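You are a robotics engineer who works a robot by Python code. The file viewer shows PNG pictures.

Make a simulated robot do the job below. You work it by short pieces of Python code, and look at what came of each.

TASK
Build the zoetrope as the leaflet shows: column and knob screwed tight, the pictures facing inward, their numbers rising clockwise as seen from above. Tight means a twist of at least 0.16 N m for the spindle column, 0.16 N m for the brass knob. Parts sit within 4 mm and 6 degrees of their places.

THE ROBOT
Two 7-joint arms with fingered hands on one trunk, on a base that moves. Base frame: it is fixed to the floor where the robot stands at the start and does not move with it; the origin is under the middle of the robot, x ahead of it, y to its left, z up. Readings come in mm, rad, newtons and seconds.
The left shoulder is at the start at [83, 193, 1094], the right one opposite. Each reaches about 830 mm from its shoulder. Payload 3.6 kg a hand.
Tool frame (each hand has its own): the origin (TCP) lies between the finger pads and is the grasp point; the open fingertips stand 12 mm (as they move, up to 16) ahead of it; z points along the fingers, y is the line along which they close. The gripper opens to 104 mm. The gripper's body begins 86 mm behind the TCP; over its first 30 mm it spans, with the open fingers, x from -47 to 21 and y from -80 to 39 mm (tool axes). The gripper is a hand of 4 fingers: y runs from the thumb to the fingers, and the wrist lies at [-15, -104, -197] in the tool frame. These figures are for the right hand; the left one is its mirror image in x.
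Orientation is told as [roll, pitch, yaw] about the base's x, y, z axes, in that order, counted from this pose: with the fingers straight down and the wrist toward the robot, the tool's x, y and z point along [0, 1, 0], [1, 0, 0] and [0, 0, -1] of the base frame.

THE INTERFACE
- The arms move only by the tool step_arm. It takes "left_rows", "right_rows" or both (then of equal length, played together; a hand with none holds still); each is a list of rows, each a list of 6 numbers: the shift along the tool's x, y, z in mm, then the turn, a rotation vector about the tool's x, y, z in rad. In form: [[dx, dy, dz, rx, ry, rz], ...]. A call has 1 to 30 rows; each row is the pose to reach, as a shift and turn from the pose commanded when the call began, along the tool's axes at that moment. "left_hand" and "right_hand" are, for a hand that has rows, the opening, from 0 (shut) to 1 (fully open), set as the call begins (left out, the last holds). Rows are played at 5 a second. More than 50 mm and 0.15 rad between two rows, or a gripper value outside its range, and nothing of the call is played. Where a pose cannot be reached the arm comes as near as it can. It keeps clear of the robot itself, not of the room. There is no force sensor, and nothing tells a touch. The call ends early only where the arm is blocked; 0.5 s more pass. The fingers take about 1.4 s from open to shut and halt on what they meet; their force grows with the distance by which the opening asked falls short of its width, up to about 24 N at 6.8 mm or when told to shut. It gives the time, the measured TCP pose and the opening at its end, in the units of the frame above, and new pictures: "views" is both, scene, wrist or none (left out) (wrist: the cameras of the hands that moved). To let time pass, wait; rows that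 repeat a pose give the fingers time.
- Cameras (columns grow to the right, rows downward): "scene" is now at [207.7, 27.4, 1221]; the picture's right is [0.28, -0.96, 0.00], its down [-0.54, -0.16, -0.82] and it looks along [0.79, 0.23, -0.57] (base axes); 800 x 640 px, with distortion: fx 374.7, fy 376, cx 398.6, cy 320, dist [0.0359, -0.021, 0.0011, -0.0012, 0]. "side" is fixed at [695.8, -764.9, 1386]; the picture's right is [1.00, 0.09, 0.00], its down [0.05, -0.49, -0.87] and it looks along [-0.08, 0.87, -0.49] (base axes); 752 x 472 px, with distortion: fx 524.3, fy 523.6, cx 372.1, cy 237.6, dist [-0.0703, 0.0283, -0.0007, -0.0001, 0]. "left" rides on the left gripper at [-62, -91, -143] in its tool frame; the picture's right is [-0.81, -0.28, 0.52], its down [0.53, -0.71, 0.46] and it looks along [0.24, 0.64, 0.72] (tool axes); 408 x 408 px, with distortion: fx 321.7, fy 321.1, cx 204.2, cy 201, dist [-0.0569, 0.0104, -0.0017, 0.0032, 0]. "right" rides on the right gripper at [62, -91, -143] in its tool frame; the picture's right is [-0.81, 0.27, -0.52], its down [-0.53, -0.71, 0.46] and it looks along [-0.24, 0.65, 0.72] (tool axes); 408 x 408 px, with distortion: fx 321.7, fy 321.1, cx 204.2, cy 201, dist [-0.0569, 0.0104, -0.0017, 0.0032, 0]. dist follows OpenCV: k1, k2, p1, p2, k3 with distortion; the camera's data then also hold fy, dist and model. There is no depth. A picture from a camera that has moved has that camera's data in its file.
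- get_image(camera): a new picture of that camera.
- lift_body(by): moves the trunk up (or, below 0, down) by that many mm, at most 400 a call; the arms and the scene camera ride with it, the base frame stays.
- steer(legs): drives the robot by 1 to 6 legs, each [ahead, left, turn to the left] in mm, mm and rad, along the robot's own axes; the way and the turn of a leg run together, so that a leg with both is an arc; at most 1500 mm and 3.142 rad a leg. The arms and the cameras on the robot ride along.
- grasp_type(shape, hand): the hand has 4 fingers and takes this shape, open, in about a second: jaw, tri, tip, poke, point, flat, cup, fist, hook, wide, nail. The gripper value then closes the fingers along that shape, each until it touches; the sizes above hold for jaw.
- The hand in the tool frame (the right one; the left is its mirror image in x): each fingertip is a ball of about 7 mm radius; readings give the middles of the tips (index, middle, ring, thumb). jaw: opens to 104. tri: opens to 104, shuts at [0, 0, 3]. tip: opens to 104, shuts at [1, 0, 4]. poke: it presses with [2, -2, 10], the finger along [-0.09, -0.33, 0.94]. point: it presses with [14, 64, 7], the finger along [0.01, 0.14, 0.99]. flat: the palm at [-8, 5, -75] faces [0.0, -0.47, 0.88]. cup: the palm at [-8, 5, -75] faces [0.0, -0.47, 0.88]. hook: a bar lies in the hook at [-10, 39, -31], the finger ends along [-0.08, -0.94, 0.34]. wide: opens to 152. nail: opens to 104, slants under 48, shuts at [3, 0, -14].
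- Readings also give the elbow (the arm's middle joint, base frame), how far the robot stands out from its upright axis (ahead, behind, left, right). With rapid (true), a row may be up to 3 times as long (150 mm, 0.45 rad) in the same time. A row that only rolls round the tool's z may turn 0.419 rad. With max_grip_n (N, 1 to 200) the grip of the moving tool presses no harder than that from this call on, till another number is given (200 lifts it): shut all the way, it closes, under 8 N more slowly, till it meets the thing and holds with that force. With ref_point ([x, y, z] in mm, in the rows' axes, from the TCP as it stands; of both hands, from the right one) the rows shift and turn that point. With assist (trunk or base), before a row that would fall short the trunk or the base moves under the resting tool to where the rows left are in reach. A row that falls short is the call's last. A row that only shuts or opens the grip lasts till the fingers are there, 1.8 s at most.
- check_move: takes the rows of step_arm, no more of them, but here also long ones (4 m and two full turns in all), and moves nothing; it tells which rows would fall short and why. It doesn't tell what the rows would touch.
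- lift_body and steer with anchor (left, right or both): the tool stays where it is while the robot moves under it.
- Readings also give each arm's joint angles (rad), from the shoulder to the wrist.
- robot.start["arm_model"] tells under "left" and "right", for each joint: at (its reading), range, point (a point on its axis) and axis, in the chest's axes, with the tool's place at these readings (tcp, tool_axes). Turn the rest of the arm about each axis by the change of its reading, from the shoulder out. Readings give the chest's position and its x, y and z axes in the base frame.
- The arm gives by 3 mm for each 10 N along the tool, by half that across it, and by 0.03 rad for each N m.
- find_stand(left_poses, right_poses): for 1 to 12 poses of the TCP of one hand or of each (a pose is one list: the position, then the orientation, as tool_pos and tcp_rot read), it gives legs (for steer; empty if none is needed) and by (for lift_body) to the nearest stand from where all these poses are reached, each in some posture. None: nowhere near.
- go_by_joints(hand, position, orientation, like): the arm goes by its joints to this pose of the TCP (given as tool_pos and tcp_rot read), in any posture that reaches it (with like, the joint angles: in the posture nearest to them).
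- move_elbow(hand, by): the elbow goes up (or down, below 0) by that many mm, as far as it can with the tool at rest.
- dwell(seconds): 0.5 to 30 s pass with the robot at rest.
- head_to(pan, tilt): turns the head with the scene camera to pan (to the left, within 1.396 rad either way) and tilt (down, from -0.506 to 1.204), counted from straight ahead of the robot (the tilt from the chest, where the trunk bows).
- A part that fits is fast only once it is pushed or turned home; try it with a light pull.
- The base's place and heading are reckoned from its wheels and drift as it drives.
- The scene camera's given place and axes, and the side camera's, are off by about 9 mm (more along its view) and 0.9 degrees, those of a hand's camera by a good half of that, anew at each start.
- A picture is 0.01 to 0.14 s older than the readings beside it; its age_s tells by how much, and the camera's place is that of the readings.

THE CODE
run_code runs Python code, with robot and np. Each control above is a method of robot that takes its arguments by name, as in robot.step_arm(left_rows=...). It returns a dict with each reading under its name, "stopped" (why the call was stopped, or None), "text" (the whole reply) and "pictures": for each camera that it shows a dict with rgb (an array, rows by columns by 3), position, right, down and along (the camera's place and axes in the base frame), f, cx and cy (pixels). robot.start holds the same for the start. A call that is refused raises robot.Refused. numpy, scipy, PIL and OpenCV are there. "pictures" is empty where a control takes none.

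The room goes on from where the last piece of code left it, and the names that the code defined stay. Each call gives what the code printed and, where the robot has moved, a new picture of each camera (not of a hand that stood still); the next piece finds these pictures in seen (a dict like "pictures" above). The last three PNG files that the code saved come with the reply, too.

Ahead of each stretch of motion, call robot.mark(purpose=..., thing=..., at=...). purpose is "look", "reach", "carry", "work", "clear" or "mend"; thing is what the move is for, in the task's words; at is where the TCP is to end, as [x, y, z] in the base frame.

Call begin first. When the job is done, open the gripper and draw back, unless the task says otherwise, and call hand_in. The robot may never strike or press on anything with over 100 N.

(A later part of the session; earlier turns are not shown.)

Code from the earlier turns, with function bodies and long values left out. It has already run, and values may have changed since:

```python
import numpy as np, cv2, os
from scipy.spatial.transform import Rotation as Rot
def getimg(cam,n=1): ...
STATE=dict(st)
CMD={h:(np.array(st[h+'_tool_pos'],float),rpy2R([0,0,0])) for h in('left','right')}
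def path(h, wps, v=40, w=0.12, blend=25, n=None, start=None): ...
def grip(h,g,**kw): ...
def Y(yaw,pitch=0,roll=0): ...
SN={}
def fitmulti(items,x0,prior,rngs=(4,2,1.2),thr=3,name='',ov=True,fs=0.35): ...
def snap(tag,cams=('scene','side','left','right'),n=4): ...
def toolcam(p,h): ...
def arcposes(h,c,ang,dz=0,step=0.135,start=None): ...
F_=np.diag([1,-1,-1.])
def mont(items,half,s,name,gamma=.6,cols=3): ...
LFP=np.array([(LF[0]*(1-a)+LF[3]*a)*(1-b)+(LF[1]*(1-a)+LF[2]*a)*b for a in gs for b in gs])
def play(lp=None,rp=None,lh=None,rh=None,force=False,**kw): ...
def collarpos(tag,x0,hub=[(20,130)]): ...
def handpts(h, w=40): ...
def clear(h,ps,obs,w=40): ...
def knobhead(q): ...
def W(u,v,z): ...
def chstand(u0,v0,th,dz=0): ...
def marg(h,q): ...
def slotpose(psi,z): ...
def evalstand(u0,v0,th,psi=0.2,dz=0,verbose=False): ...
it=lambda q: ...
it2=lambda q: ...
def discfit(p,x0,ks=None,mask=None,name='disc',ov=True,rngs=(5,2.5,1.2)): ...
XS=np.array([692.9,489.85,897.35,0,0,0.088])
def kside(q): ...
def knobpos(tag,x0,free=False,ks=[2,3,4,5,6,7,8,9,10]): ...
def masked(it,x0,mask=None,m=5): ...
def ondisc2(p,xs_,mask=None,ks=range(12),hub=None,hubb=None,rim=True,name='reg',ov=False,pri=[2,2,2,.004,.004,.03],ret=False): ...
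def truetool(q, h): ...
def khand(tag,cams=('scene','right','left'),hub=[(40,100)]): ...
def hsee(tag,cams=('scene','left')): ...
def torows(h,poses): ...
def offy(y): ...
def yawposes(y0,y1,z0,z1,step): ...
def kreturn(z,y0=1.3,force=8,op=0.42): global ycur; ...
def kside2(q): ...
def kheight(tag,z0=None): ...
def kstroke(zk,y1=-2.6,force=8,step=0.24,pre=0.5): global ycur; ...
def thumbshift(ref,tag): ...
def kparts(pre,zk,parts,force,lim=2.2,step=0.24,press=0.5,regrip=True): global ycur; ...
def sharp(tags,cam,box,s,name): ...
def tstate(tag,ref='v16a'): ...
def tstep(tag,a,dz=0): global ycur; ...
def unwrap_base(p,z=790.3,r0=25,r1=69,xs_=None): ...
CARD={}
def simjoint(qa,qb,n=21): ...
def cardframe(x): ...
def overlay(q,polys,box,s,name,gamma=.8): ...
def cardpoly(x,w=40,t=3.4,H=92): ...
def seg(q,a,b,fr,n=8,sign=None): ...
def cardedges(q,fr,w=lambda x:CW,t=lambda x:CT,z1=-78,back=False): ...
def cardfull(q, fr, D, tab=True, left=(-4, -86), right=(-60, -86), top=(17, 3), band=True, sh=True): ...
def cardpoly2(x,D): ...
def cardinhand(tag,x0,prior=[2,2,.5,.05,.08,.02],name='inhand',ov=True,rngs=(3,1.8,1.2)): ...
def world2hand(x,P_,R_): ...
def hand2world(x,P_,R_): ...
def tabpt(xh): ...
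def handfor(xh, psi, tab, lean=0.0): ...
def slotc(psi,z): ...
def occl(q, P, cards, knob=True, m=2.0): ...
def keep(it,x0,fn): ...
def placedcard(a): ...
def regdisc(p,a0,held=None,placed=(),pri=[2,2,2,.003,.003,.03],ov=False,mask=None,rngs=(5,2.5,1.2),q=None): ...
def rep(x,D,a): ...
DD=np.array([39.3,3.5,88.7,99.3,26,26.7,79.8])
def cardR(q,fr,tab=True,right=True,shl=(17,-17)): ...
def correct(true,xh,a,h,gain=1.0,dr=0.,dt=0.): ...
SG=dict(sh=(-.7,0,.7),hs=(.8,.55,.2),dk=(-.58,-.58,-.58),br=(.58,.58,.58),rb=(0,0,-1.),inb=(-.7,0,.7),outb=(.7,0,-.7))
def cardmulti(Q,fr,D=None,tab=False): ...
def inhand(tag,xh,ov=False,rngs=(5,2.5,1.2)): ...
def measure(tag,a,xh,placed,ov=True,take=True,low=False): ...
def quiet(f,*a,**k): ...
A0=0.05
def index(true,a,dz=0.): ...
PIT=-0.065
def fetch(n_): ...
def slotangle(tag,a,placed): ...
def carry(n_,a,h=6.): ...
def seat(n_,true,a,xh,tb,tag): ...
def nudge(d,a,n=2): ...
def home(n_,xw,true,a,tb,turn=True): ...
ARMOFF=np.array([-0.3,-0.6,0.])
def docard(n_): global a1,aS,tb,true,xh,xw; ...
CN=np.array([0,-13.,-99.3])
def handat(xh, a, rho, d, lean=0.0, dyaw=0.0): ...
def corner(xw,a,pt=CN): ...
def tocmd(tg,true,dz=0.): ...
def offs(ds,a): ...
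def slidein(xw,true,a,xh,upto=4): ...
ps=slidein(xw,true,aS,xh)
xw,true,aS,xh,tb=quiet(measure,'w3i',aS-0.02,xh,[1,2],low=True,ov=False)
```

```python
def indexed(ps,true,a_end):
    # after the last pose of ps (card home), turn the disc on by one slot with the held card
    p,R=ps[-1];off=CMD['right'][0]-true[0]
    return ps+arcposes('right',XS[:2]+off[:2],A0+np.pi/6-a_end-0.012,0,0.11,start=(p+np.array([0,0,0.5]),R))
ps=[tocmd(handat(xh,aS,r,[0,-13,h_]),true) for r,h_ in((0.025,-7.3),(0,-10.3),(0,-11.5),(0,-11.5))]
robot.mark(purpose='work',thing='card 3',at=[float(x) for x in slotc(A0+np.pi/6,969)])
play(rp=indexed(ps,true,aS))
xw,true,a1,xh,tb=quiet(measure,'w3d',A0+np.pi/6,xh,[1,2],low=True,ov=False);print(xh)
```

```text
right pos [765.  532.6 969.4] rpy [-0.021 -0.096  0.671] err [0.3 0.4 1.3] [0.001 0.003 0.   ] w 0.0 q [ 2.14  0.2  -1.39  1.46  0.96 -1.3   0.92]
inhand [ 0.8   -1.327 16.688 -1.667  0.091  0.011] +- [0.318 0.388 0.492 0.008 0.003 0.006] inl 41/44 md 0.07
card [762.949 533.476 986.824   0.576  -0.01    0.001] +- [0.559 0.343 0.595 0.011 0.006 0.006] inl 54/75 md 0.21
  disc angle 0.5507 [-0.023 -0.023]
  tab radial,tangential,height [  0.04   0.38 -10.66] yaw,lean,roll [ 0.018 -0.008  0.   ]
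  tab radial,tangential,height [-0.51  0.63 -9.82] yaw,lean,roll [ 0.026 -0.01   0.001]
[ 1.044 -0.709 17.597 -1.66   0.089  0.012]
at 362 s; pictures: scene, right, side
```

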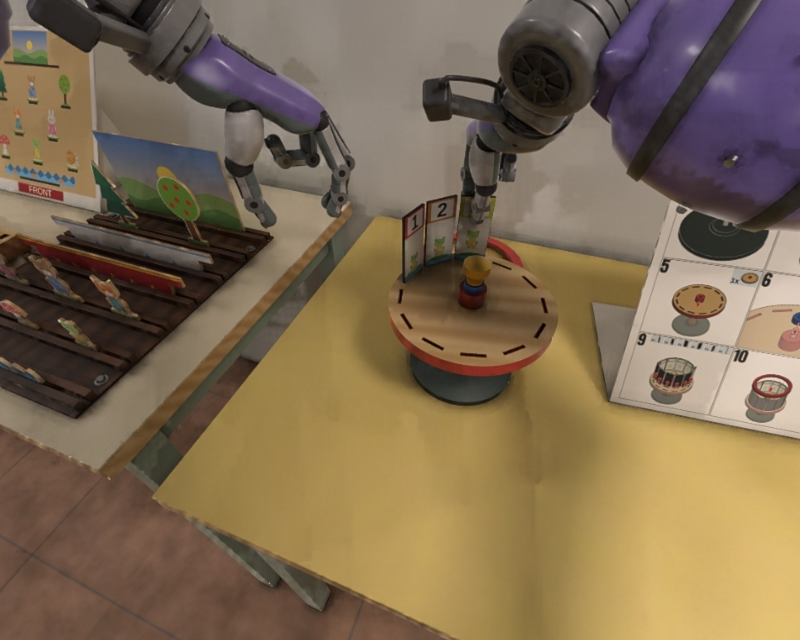

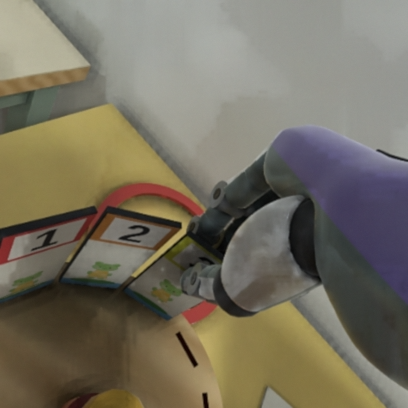

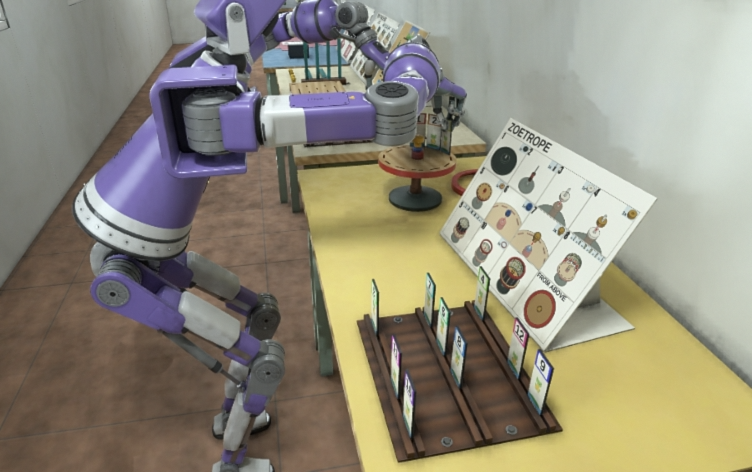

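```python
XH0=np.array([0.3,0.0,17.3,-1.58,0.08,0.003]);RHO=0.15
def carry(n_,a,h=5.,rho=None):
    rho=RHO if rho is None else rho
    robot.mark(purpose='carry',thing='card %d'%n_,at=[float(x) for x in slotc(a,969)])
    tg=handat(XH0,a,rho,[0,-12.5,h]);tg=(tg[0]-ARMOFF,tg[1]);p,R=CMD['right'];u,v=CARD[n_];Ra=Rot.from_euler('z',a)
    if n_<10: wps=[(np.r_[p[:2],1010],R),(W(max(740,u-10),-60,1022),Y(0.25,PIT)),(W(850,150,1020),tg[1]),(tg[0]+Ra.apply([2,-12,24.]),tg[1]),tg]
    else: wps=[(np.r_[p[:2],1010],R),(W(max(740,u-10),-60,1085),Y(0.25,PIT)),(W(840,130,1112),tg[1]),(tg[0]+Ra.apply([10,-2,122.]),tg[1]),(tg[0]+Ra.apply([8,-1,40.]),tg[1]),tg]
    ps=path('right',wps,v=46,blend=26);ps=ps[:-1]+[(0.3*ps[-2][0]+0.7*ps[-1][0],ps[-1][1]),ps[-1]]
    cpts_=np.array([[0,y,z] for y in(-20,0,20) for z in np.arange(0,-89,-11)]+[[0,y,-99.3] for y in(-13,0,13)]);c,Rh=cardframe(XH0);cl=(c+cpts_@Rh.T)@F_
    fine=[(ps[i][0]*(1-t)+ps[i+1][0]*t,ps[i+1][1]) for i in range(len(ps)-1) for t in(0.25,0.5,0.75,1)]
    CPw=np.vstack([p_+cl@R_.T for p_,R_ in fine]);from scipy.spatial import cKDTree
    ob=dict(leaf=LFP,rack=np.vstack([[W(a_,b+dv,885) for dv in(-20,-10,0,10,20)] for k,(a_,b) in CARD.items() if k>n_] or [np.zeros((1,3))]),drum=np.vstack([cardframe(placedcard(a+k*np.pi/6))[0]+np.array([[0,y,z] for y in(-20,0,20) for z in np.arange(0,-89,-2)])@cardframe(placedcard(a+k*np.pi/6))[1].T for k in range(1,n_)]))
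    cc={k:round(cKDTree(O).query(CPw)[0].min(),1) for k,O in ob.items()};print('rows',len(ps),cc,clear('right',ps,dict(leaf=LFP),10));assert min(cc.values())>3
    return ps
def meas2(tag,n_,low=True,ov=False,a=None):
    global xw,true,aS,xh,tb,cn
    xw,true,aS,xh,tb=quiet(measure,tag,aS if a is None else a,xh,list(range(1,n_)),low=low,ov=ov);cn=corner(xw,aS)
    print('  => corner',cn.round(2),'xh',xh.round(3),'off',(true[0]-CMD['right'][0]).round(2));TAGS.append(tag)
def part1(n_):
    global xh,aS,TAGS
    tag='w%d'%n_;pl=list(range(1,n_));TAGS=[]
    play(rp=fetch(n_),rh=0.28);snap(tag+'r')
    qh=toolcam(SN[tag+'r']['right'],'right');w,t,Hb,Ht,wt,Hd,Hs=DD;f=-t/2
    its=[seg(qh,(f,w/2,-29),(f,w/2,-77),cardframe,14)+(SG['br'],),seg(qh,(f,17,-Hd),(f,-12,-Hd),cardframe,10)+(SG['dk'],),seg(qh,(f,18.6,-Hs),(f,16.5,-Hs),cardframe,2)+(SG['hs'],)]
    x=fitmulti(its,[0,0,17.3,-1.571,0.065,0],[3,3,.5,.02,.02,.005],rngs=(6,3,1.2),name='  in rack',ov=False);assert np.abs(x[:2]).max()<4
    aS=slotangle(tag+'r',a1-np.pi/6,pl)
    grip('right',0,max_grip_n=15);assert STATE['right_width']<4
    play(rp=carry(n_,aS));print('  ',STATE['right_fingertips']);xh=XH0.copy()
    meas2(tag+'a',n_,low=False,ov=True)
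def part2(n_,rho=None,dt=-10.8):
    rho=RHO if rho is None else rho;tag='w%d'%n_
    assert abs(cn[0])<7 and abs(cn[1]+12.5)<7 and 1<cn[2]<10 and abs(xw[3]-aS)<0.2
    tg=lambda h_:tocmd(handat(xh,aS,rho,[-0.1,dt,h_]),true)
    play(rp=[tg(max(2.5,cn[2]-1.5)),tg(1.5),tg(-0.5),tg(-2.0)]);meas2(tag+'b',n_)
    for k in 'cde':
        if cn[2]<-1.2 and abs(cn[0])<0.8: break
        s=-np.sign(cn[0]+0.1);m=abs(cn[0]+0.1);assert 0.25<m<3,'unclear'
        play(rp=offs([(s*m,0,1.0),(s*(m+1.1),0,1.0),(s*(m+1.3),0,0.6),(s*m,0,0.0)],aS));meas2(tag+k,n_)
    mont([(t_,c_,slotc(aS,903)) for t_ in TAGS[-2:] for c_ in('right','left','scene')],26,7,'b.png',gamma=.8)
part1(4)
```

```text
rows 20 {'leaf': 72, 'cards': 42, 'wall': 229}
right pos [821.   -2.4 868.6] rpy [-0.001 -0.064  0.308] err [1.9 0.3 0.1] [-0.001  0.001  0.004] w 28.6 q [ 1.7   1.57 -1.28  1.85  1.26 -0.76  0.42]
  in rack [ 0.077 -0.278 17.308 -1.578  0.065  0.   ] +- [0.354 0.547 0.822 0.012 0.007 0.005] inl 26/26 md 0.01
  slot angle [0.026 0.025]
right pos [821.   -2.3 868.9] rpy [-0.001 -0.064  0.308] err [1.9 0.4 0.4] [-0.001  0.001  0.004] w 1.5 q [ 1.7   1.57 -1.28  1.85  1.26 -0.76  0.42]
rows 17 {'leaf': np.float64(68.8), 'rack': np.float64(92.5), 'drum': np.float64(5.9)} {'leaf': 84, 'wall': 234}
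right pos [778.4 480.8 986.3] rpy [ 0.143 -0.083  0.025] err [-0.5  0.4  0.9] [-0.004 -0.003  0.002] w 0.5 q [ 2.08  0.23 -1.28  1.56  0.77 -1.68  1.5 ]
   [[7.9, 5.2, 4.0], [-8.7, 4.5, 3.4], [-25.0, -3.5, -66.1], [-0.1, -6.9, 2.4]]
inhand [-0.417  0.381 17.263 -1.549  0.081 -0.008] +- [0.318 0.374 0.498 0.008 0.003 0.006] inl 41/44 md 0.08
card [ 775.899  478.219 1003.349    0.061   -0.007    0.131] +- [0.254 0.23  0.198 0.006 0.002 0.004] inl 120/129 md 0.09
  disc angle 0.0257 [ 0.001 -0.   ]
  tab radial,tangential,height [-1.1  -0.73  7.6 ] yaw,lean,roll [ 0.035 -0.007  0.132]
  tab radial,tangential,height [-1.1  -0.78  7.55] yaw,lean,roll [ 0.035 -0.007  0.131]
  => corner [ -0.63 -13.66   5.85] xh [-0.392  0.344 17.214 -1.549  0.081 -0.009] off [-1.28  0.72  1.08]
at 373 s; pictures: scene, right, side, a.png
```

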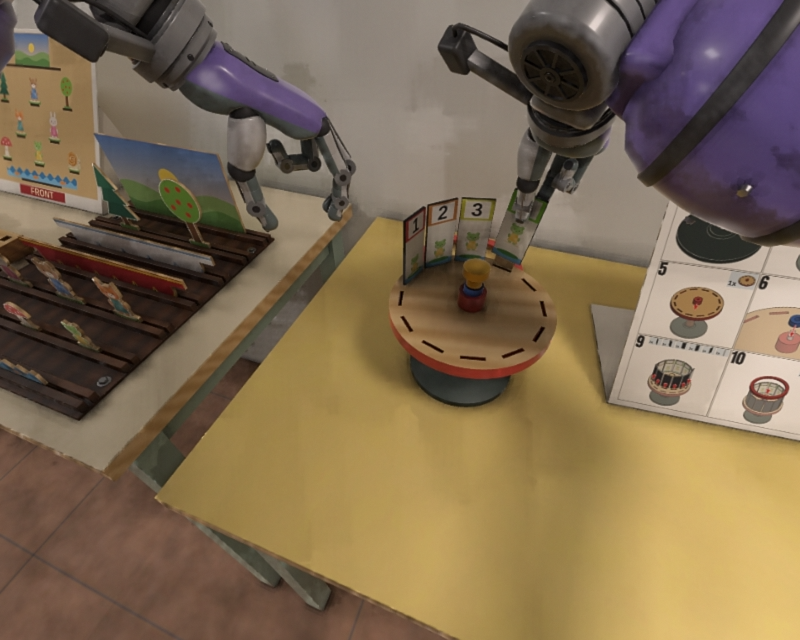

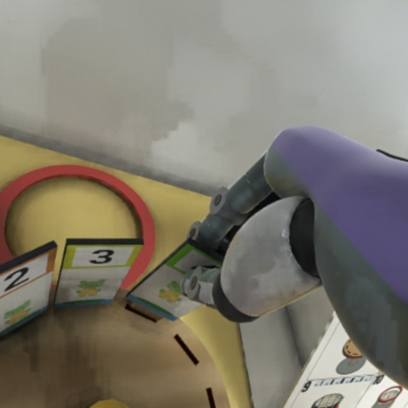

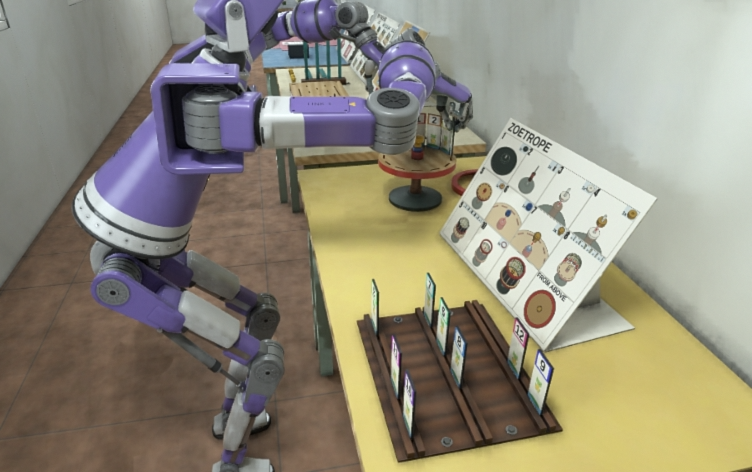

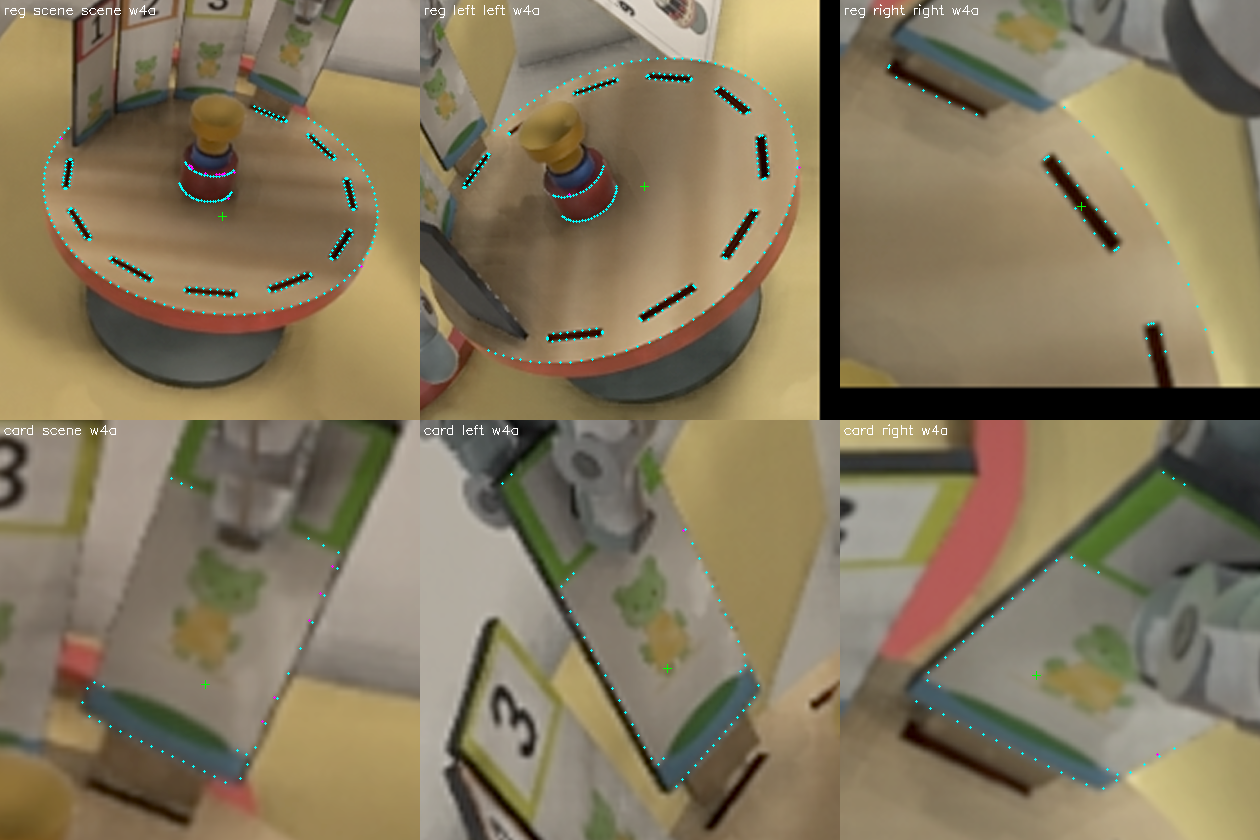

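```python
part2(4)
```

```text
right pos [779.8 479.9 977. ] rpy [ 0.164 -0.077 -0.011] err [-0.2 -1.7 -0.5] [-0.002 -0.004  0.003] w 0.5 q [ 2.05  0.23 -1.28  1.56  0.75 -1.68  1.54]
inhand [-0.669  0.149 17.197 -1.449  0.104  0.057] +- [0.323 0.358 0.49  0.008 0.003 0.006] inl 43/44 md 0.09
card [778.05  476.755 994.255   0.116   0.002   0.207] +- [0.264 0.257 0.254 0.006 0.002 0.005] inl 114/129 md 0.11
  disc angle 0.0391 [ 0.028 -0.001]
  tab radial,tangential,height [-1.22  4.08 -0.26] yaw,lean,roll [0.078 0.002 0.21 ]
  tab radial,tangential,height [-1.19  3.87 -0.28] yaw,lean,roll [0.077 0.002 0.207]
  => corner [-0.22 -8.81 -2.95] xh [-0.502  0.161 17.23  -1.45   0.104  0.053] off [-0.39 -1.59 -0.14]
at 375 s; pictures: scene, right, side, b.png
```

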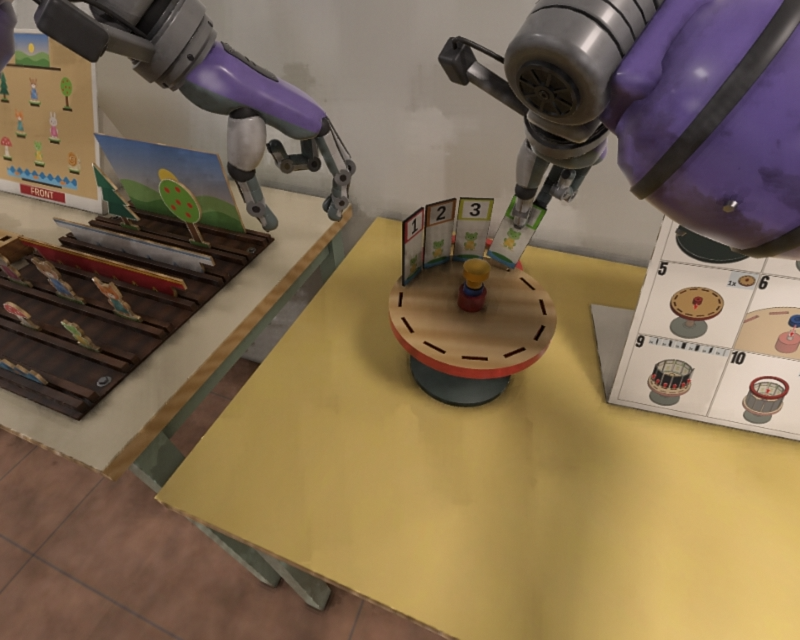

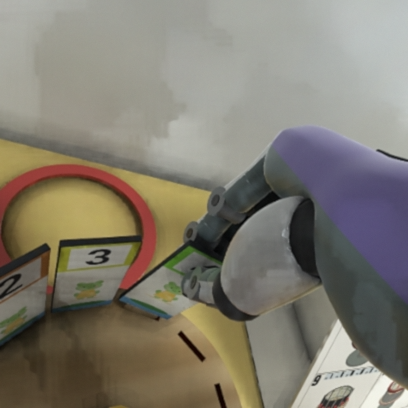

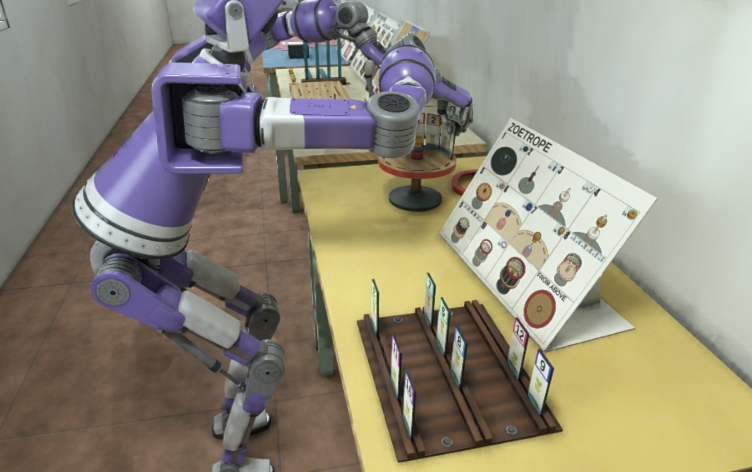

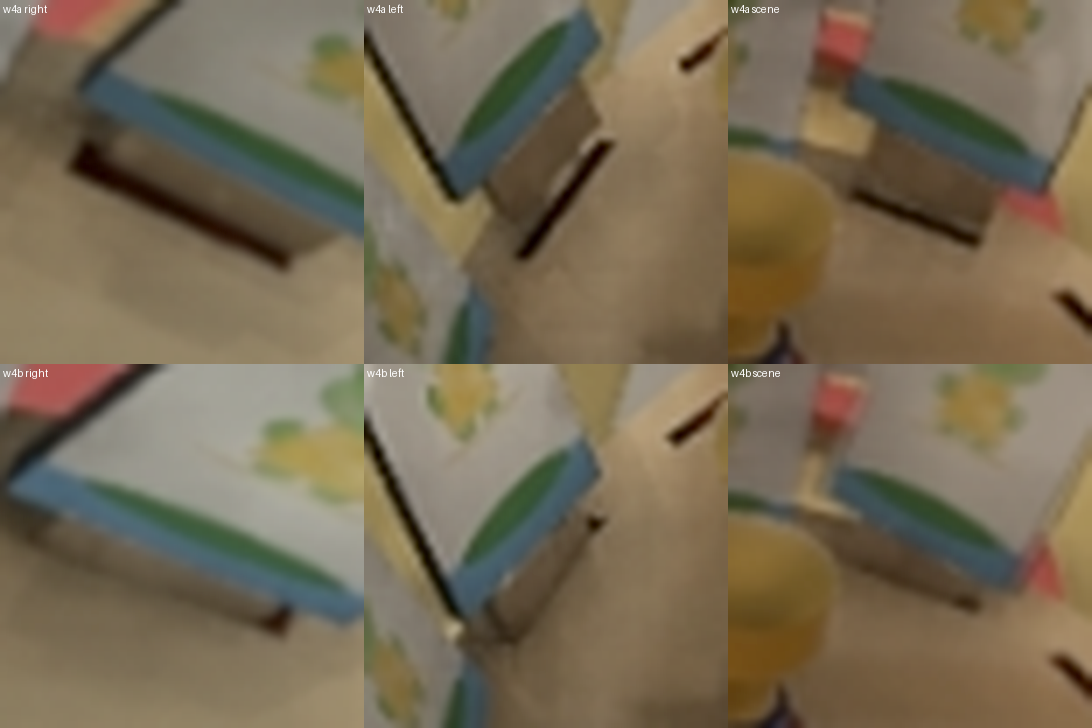

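```python
for t in('w4a','w4b'):
    p=SN[t]['left'];print(np.round(p['position'],1),np.round(p['along'],4),p['st']['left_tool_pos'],p['st']['left_tcp_rot'],p['st']['right_fingertips'])
r=measure('w4b',0.0257,xh,[1,2,3],ov=True,take=False,low=True)
```

```text
[ 480.7  628.7 1153.9] [ 0.687 -0.087 -0.722] [590.9, 640.8, 1011.5] [0.004, -0.004, -0.49] [[7.9, 5.2, 4.0], [-8.7, 4.5, 3.4], [-25.0, -3.5, -66.1], [-0.1, -6.9, 2.4]]
[ 480.7  628.6 1153.8] [ 0.687 -0.087 -0.722] [590.9, 640.7, 1011.4] [0.004, -0.004, -0.49] [[7.9, 5.2, 4.0], [-8.7, 4.5, 3.4], [-25.0, -3.5, -66.1], [-0.1, -6.9, 2.4]]
inhand [-0.667  0.166 17.193 -1.449  0.104  0.057] +- [0.327 0.357 0.495 0.007 0.003 0.006] inl 43/44 md 0.09
reg left [0.762 0.519 1.808 0.002 0.001 0.028] +- [0.185 0.204 0.311 0.002 0.002 0.001] inl 262/272 md 0.09
reg scene [-0.014 -0.073 -0.393 -0.003  0.002 -0.001] +- [0.261 0.117 0.268 0.002 0.002 0.002] inl 268/293 md 0.10
reg scene [-0.015 -0.077 -0.392 -0.003  0.002 -0.014] +- [0.261 0.117 0.268 0.002 0.002 0.002] inl 268/293 md 0.10
reg left [0.76  0.523 1.82  0.002 0.001 0.014] +- [0.185 0.207 0.315 0.002 0.002 0.001] inl 261/271 md 0.09
reg right [-0.335 -1.04   0.    -0.001  0.005  0.009] +- [0.482 0.644 1.623 0.006 0.006 0.005] inl 43/43 md 0.06
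card [778.052 476.749 994.255   0.116   0.002   0.207] +- [0.27  0.257 0.254 0.006 0.002 0.005] inl 114/129 md 0.11
  disc angle 0.0391 [ 0.028 -0.001]
  tab radial,tangential,height [-1.21  4.06 -0.27] yaw,lean,roll [0.077 0.002 0.21 ]
  tab radial,tangential,height [-1.18  3.87 -0.28] yaw,lean,roll [0.077 0.002 0.207]
at 375 s; pictures: a.png
```

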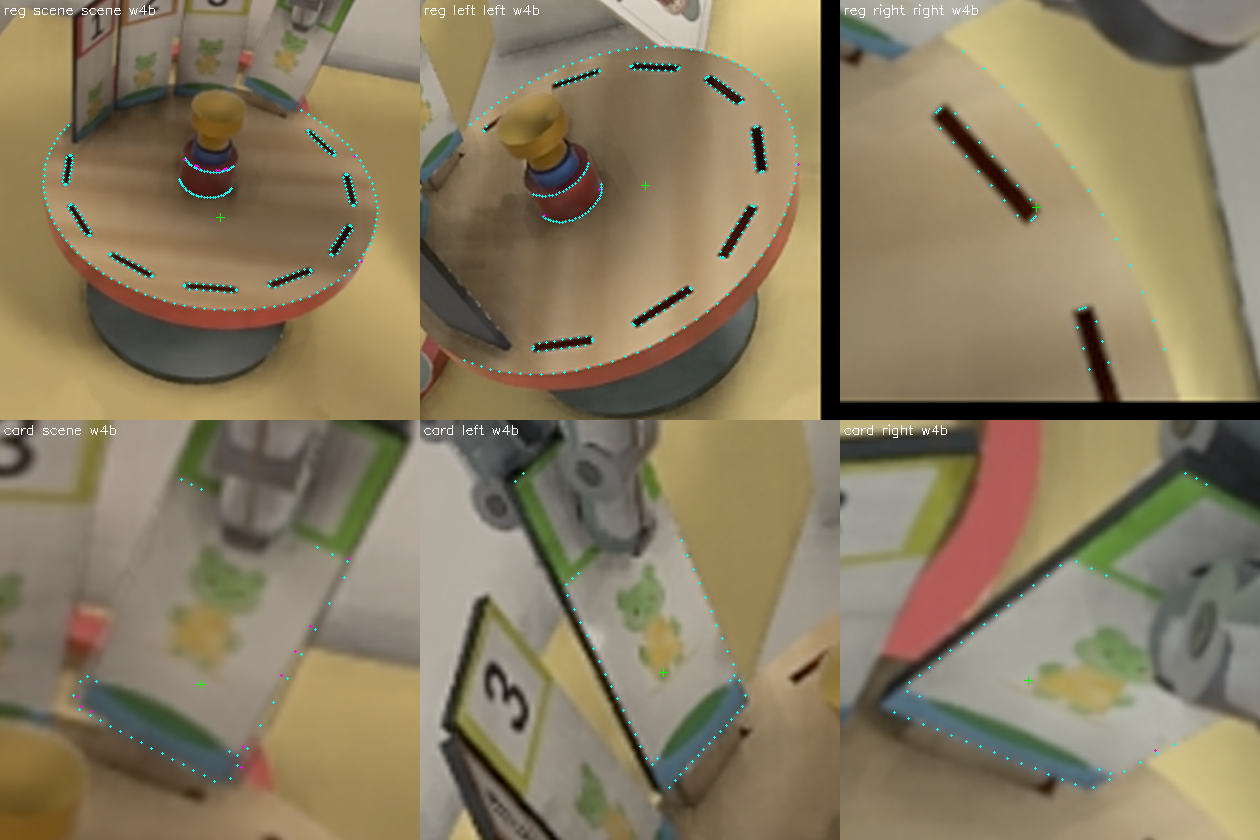

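```python
meas2('w4c',4,a=0.05);print(STATE['right_fingertips'])
mont([(t_,c_,slotc(aS,903)) for t_ in ('w4b','w4c') for c_ in('right','left','scene')],26,7,'b.png',gamma=.8)
```

```text
inhand [-0.698  0.153 17.213 -1.449  0.104  0.058] +- [0.32  0.348 0.487 0.007 0.003 0.005] inl 43/44 md 0.08
card [779.01  477.858 993.848   0.122   0.008   0.207] +- [0.281 0.248 0.222 0.006 0.002 0.004] inl 122/129 md 0.18
  disc angle 0.0523 [0.003 0.001]
  tab radial,tangential,height [-0.97  4.02 -0.39] yaw,lean,roll [0.073 0.008 0.209]
  tab radial,tangential,height [-0.87  3.86 -0.67] yaw,lean,roll [0.07  0.008 0.207]
  => corner [-0.01 -8.83 -3.35] xh [-0.748  0.096 16.968 -1.452  0.104  0.056] off [ 0.36 -0.32 -0.27]
[[7.9, 5.2, 4.0], [-8.7, 4.5, 3.4], [-25.0, -3.5, -66.1], [-0.1, -6.9, 2.4]]
at 375 s; pictures: b.png
```

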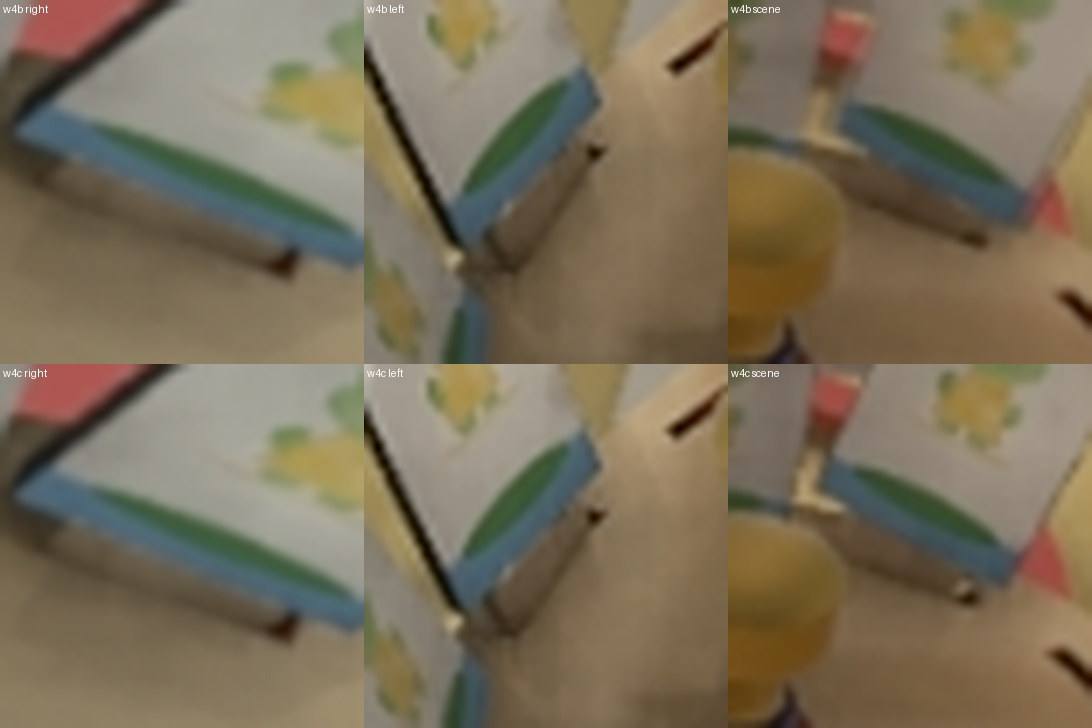

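```python
def part3(n_):
    global a1,xw,true,xh,tb
    tag='w%d'%n_
    assert cn[2]<-1.2 and abs(cn[0])<0.9
    play(rp=slidein(xw,true,aS,xh));snap('tmp',('scene',),1);meas2(tag+'i',n_,a=aS-0.018)
    mont([(t_,c_,slotc(aS,903)) for t_ in TAGS[-2:] for c_ in('right','left','scene')],26,7,'b.png',gamma=.8)
    lc=corner(xw,aS,CN*[1,-1,1]);print('  left corner',lc.round(2));assert lc[2]<-1.2 and abs(tb[1])<1.0,'not in'
    ps=[tocmd(handat(xh,aS,r,[0,-13,h_]),true) for r,h_ in((xw[5]*0.3,min(-7.3,cn[2]-1)),(0,-10.3),(0,-11.5),(0,-11.5))]
    if n_<12:
        robot.mark(purpose='work',thing='card %d'%n_,at=[float(x) for x in slotc(A0+np.pi/6,969)]);ps=indexed(ps,true,aS)
    play(rp=ps)
    xw,true,a1,xh,tb=quiet(measure,tag+'z',A0+np.pi/6-0.015 if n_<12 else aS,xh,list(range(1,n_)),low=True,ov=False);assert tb[2]<-8.8
part3(4)
```

```text
right pos [778.2 485.2 974.9] rpy [ 0.054 -0.097 -0.096] err [-0.8  0.8 -0.5] [-0.003 -0.001  0.001] w 0.0 q [ 2.11  0.12 -1.35  1.44  0.75 -1.78  1.57]
inhand [-0.506 -0.029 16.955 -1.452  0.107  0.041] +- [0.323 0.35  0.486 0.007 0.003 0.006] inl 41/44 md 0.07
card [777.04  483.278 991.868   0.024   0.005   0.08 ] +- [0.271 0.261 0.207 0.006 0.002 0.005] inl 122/128 md 0.10
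  disc angle 0.0076 [-0.026 -0.028]
  tab radial,tangential,height [-0.59  0.96 -4.27] yaw,lean,roll [0.02  0.005 0.083]
  tab radial,tangential,height [-0.5   0.69 -4.47] yaw,lean,roll [0.017 0.005 0.08 ]
  => corner [ -0.29 -12.27  -5.5 ] xh [-0.502 -0.074 16.775 -1.456  0.107  0.038] off [-0.31  0.12 -0.19]
  left corner [-0.71 13.64 -3.43]
right pos [765.4 536.3 969.9] rpy [-0.027 -0.108  0.447] err [-0.5  1.   0.7] [-0.005 -0.001 -0.002] w 0.0 q [ 2.1   0.12 -1.36  1.43  0.81 -1.47  1.12]
inhand [-0.144 -0.002 16.728 -1.486  0.105  0.005] +- [0.309 0.357 0.498 0.007 0.003 0.005] inl 42/44 md 0.06
card [762.457 535.364 986.931   0.513  -0.009  -0.031] +- [0.445 0.408 0.407 0.009 0.005 0.007] inl 53/60 md 0.12
  disc angle 0.5391 [-0.019 -0.02 ]
  tab radial,tangential,height [  0.29   0.01 -10.8 ] yaw,lean,roll [-0.019 -0.002 -0.03 ]
  tab radial,tangential,height [-0.14  0.25 -9.67] yaw,lean,roll [-0.026 -0.009 -0.031]
at 379 s; pictures: scene, right, side, b.png
```

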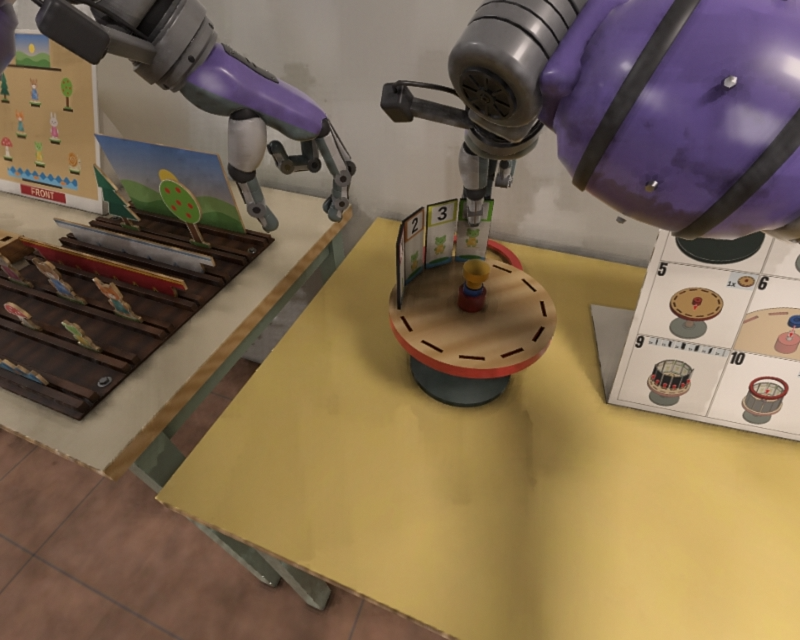

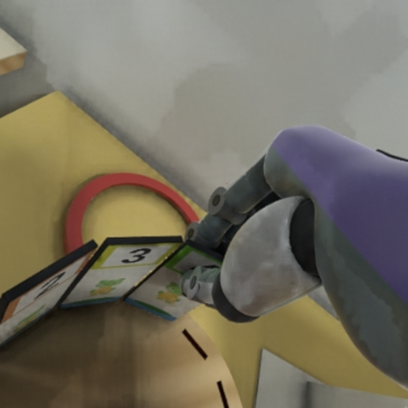

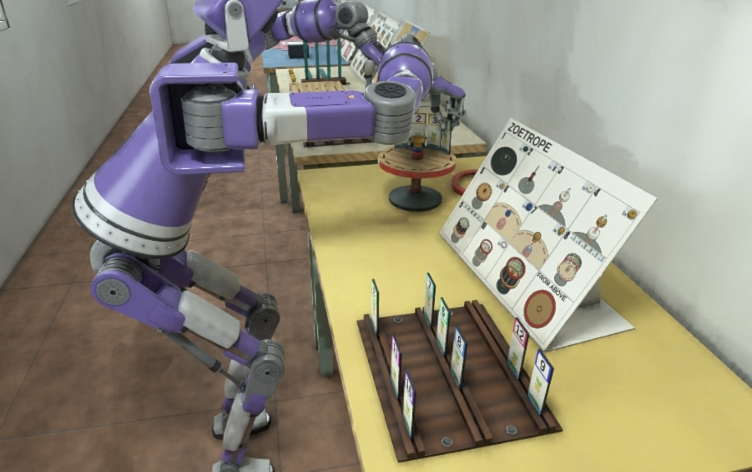

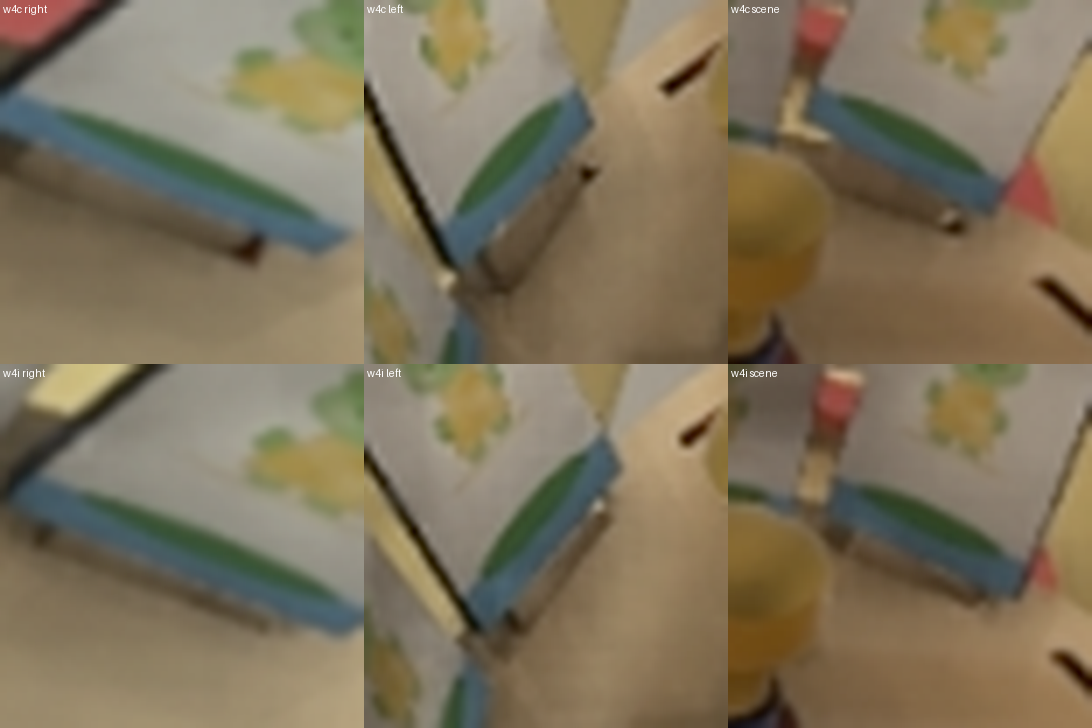

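```python
def still(maxn=12):
    # take pictures until the picture of the right hand's camera no longer changes
    prev=None
    for i in range(maxn):
        g=cv2.GaussianBlur(getimg('right',1)['rgb'].astype(np.float32).mean(2),(0,0),1.5)
        if prev is not None and np.abs(g-prev).max()<6 and i>=2: return i
        prev=g
    return -1
def meas2(tag,n_,low=True,ov=False,a=None):
    global xw,true,aS,xh,tb,cn
    s_=still();xw,true,aS,xh,tb=quiet(measure,tag,aS if a is None else a,xh,list(range(1,n_)),low=low,ov=ov);cn=corner(xw,aS)
    print('  => corner',cn.round(2),'xh',xh.round(3),'off',(true[0]-CMD['right'][0]).round(2),'still',s_);TAGS.append(tag)
part1(5);part2(5)
```

```text
rows 21 {'leaf': 95, 'cards': 51, 'wall': 229}
right pos [637.4 -60.  868.1] rpy [ 0.001 -0.07   0.304] err [-0.2 -0.5 -0.4] [ 0.002 -0.004  0.   ] w 27.9 q [ 1.96  2.22 -1.67  2.34  1.33 -0.62  0.23]
  in rack [ 0.618 -0.875 17.325 -1.573  0.067  0.001] +- [0.37  0.554 0.825 0.012 0.007 0.006] inl 26/26 md 0.07
  slot angle [0.02  0.019]
right pos [637.5 -60.1 868. ] rpy [ 0.002 -0.069  0.304] err [-0.1 -0.6 -0.5] [ 0.003 -0.003  0.   ] w 0.0 q [ 1.96  2.22 -1.67  2.34  1.33 -0.62  0.23]
rows 19 {'leaf': np.float64(74.7), 'rack': np.float64(74.4), 'drum': np.float64(5.9)} {'leaf': 86, 'wall': 235}
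right pos [778.7 479.4 985.1] rpy [ 0.146 -0.081  0.018] err [-0.1 -0.4 -0.3] [-0.001 -0.001  0.001] w 0.0 q [ 2.05  0.22 -1.24  1.57  0.74 -1.71  1.48]
   [[10.2, 2.5, 4.9], [-6.5, 4.2, 3.2], [-25.7, -4.1, -65.6], [0.3, -9.1, 2.7]]
inhand [-0.458  0.181 17.242 -1.511  0.104  0.03 ] +- [0.41  0.561 0.513 0.01  0.006 0.007] inl 36/44 md 0.09
card [774.403 477.742 999.089   0.077  -0.02    0.147] +- [0.261 0.255 0.209 0.006 0.002 0.005] inl 121/129 md 0.10
  disc angle 0.0193 [ 0.001 -0.   ]
  tab radial,tangential,height [-3.88  1.71  7.63] yaw,lean,roll [0.077 0.013 0.169]
  tab radial,tangential,height [-1.59  0.96  3.53] yaw,lean,roll [ 0.058 -0.02   0.147]
  => corner [ -0.81 -11.88   1.63] xh [ 0.207  1.909 13.472 -1.525  0.069  0.006] off [-1.45 -0.28  0.55] still 7
right pos [780.2 481.4 981.7] rpy [ 0.148 -0.062 -0.039] err [-1.1  0.8 -0. ] [-0.001 -0.002  0.003] w 0.0 q [ 2.05  0.2  -1.24  1.53  0.74 -1.74  1.52]
inhand [ 0.059  1.668 13.445 -1.528  0.077  0.023] +- [0.323 0.363 0.493 0.008 0.003 0.006] inl 41/44 md 0.10
card [777.028 478.966 995.056   0.013   0.007   0.166] +- [0.267 0.26  0.202 0.006 0.002 0.005] inl 123/129 md 0.10
  disc angle 0.0112 [-0.008 -0.008]
  tab radial,tangential,height [-0.69  4.74 -0.23] yaw,lean,roll [0.004 0.007 0.168]
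  tab radial,tangential,height [-0.69  4.57 -0.23] yaw,lean,roll [0.002 0.007 0.166]
  => corner [-0.68 -8.25 -2.38] xh [ 0.08   1.759 13.48  -1.531  0.076  0.021] off [-1.57  0.14  0.14] still -1
at 392 s; pictures: scene, right, side, a.png, b.png
```

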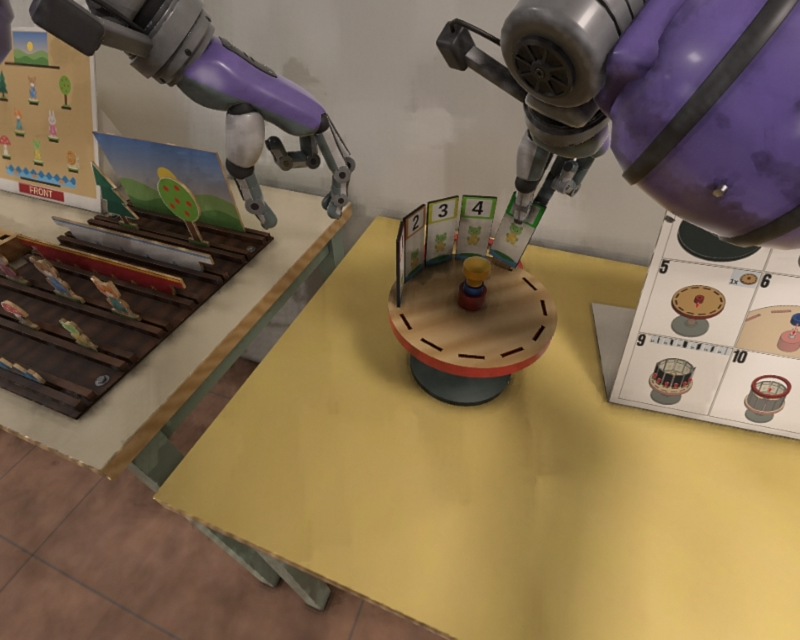

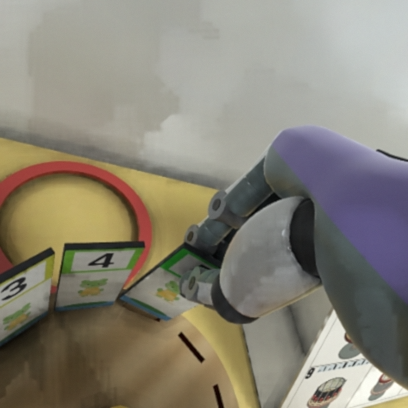

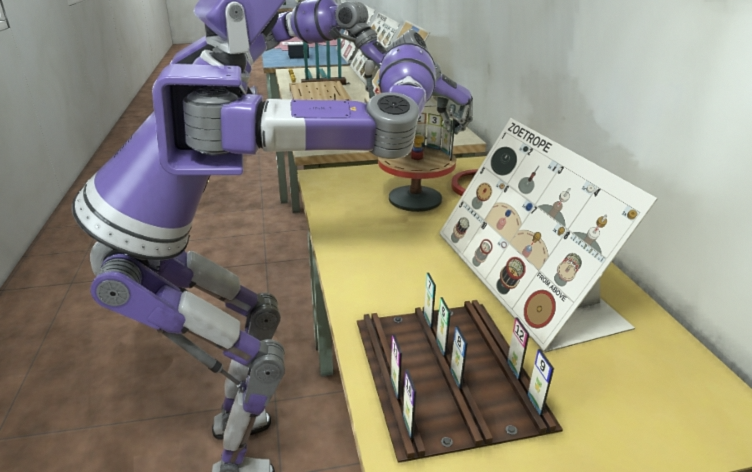

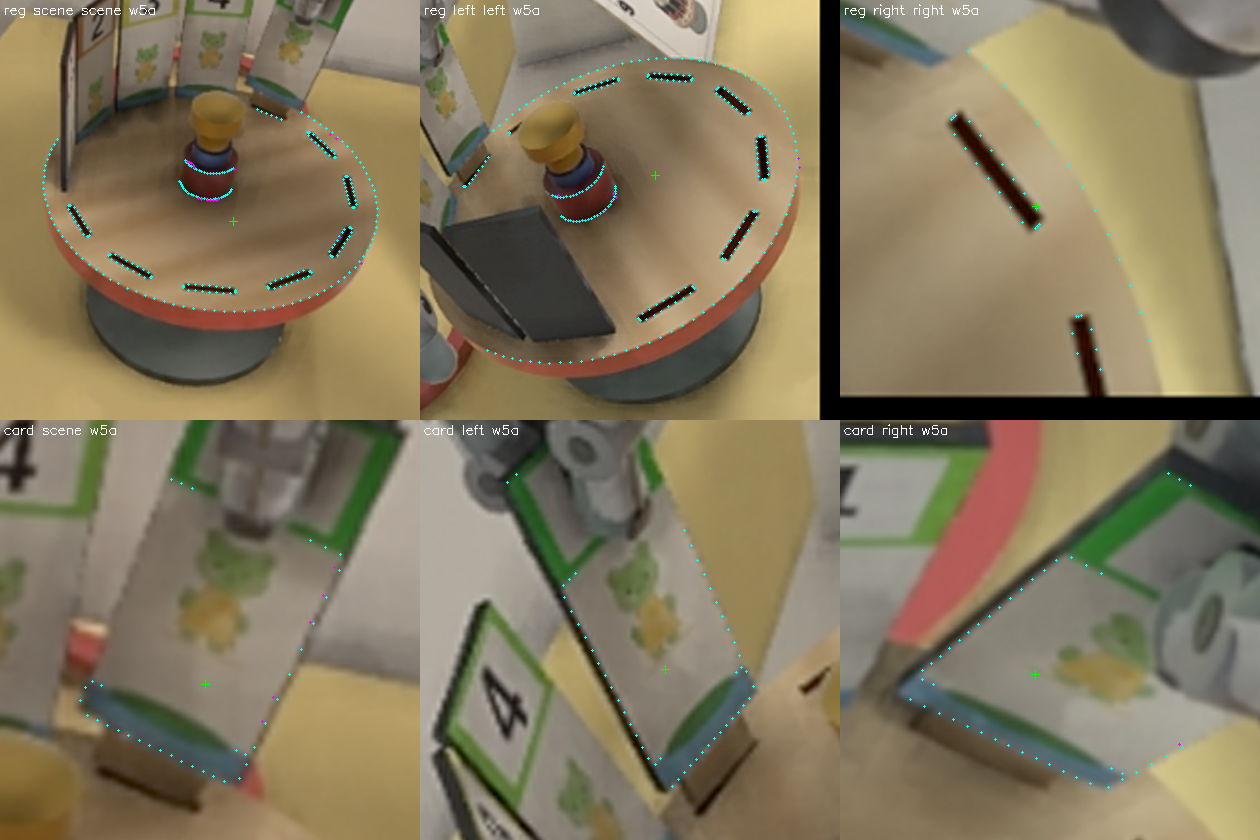

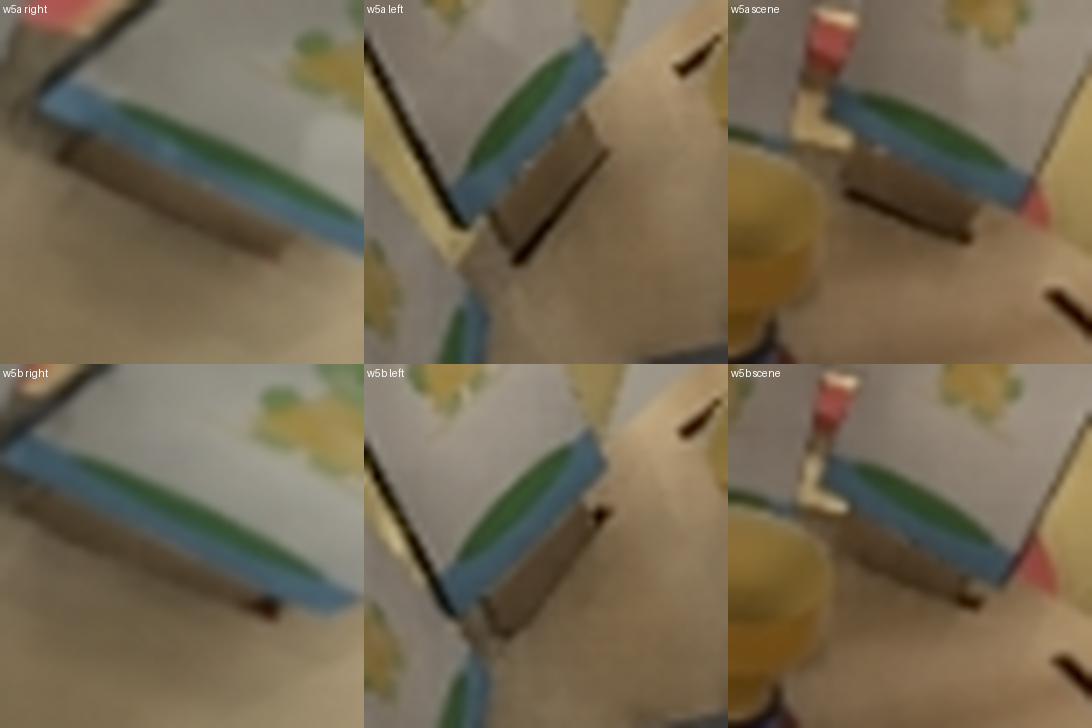

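```python
part3(5)
```

```text
right pos [780.3 482.3 979.5] rpy [ 0.061 -0.068 -0.055] err [-1.2  0.8  0.6] [0.001 0.003 0.006] w 0.0 q [ 2.08  0.14 -1.27  1.45  0.73 -1.79  1.48]
inhand [-0.014  1.043 13.404 -1.525  0.104  0.029] +- [0.324 0.389 0.526 0.009 0.003 0.006] inl 41/44 md 0.10
card [779.447 480.741 992.406  -0.008   0.032   0.086] +- [0.29  0.264 0.211 0.007 0.003 0.004] inl 116/129 md 0.11
  disc angle -0.0079 [ 0.    -0.003]
  tab radial,tangential,height [-0.42  0.2  -4.08] yaw,lean,roll [0.004 0.033 0.088]
  tab radial,tangential,height [-0.52  0.09 -3.83] yaw,lean,roll [0.    0.032 0.086]
  => corner [ -0.55 -12.86  -4.94] xh [ 0.043  1.284 13.693 -1.528  0.103  0.027] off [ 0.22 -0.08 -0.08] still 2
  left corner [-0.49 13.05 -2.71]
right pos [765.9 536.4 971.9] rpy [-0.026 -0.106  0.516] err [-0.4  0.7 -0.3] [-0.002  0.    -0.001] w 0.0 q [ 2.07  0.13 -1.3   1.44  0.8  -1.46  1.02]
inhand [ 0.181  1.177 13.65  -1.522  0.106  0.019] +- [0.325 0.35  0.493 0.007 0.003 0.006] inl 42/44 md 0.09
card [762.41  535.601 986.416   0.552  -0.005  -0.011] +- [0.466 0.308 0.457 0.009 0.005 0.006] inl 59/73 md 0.19
  disc angle 0.5644 [0.007 0.005]
  tab radial,tangential,height [  0.22   0.01 -11.47] yaw,lean,roll [-0.011  0.001 -0.011]
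  tab radial,tangential,height [ -0.3    0.39 -10.23] yaw,lean,roll [-0.013 -0.005 -0.011]
at 396 s; pictures: scene, right, side, b.png
```

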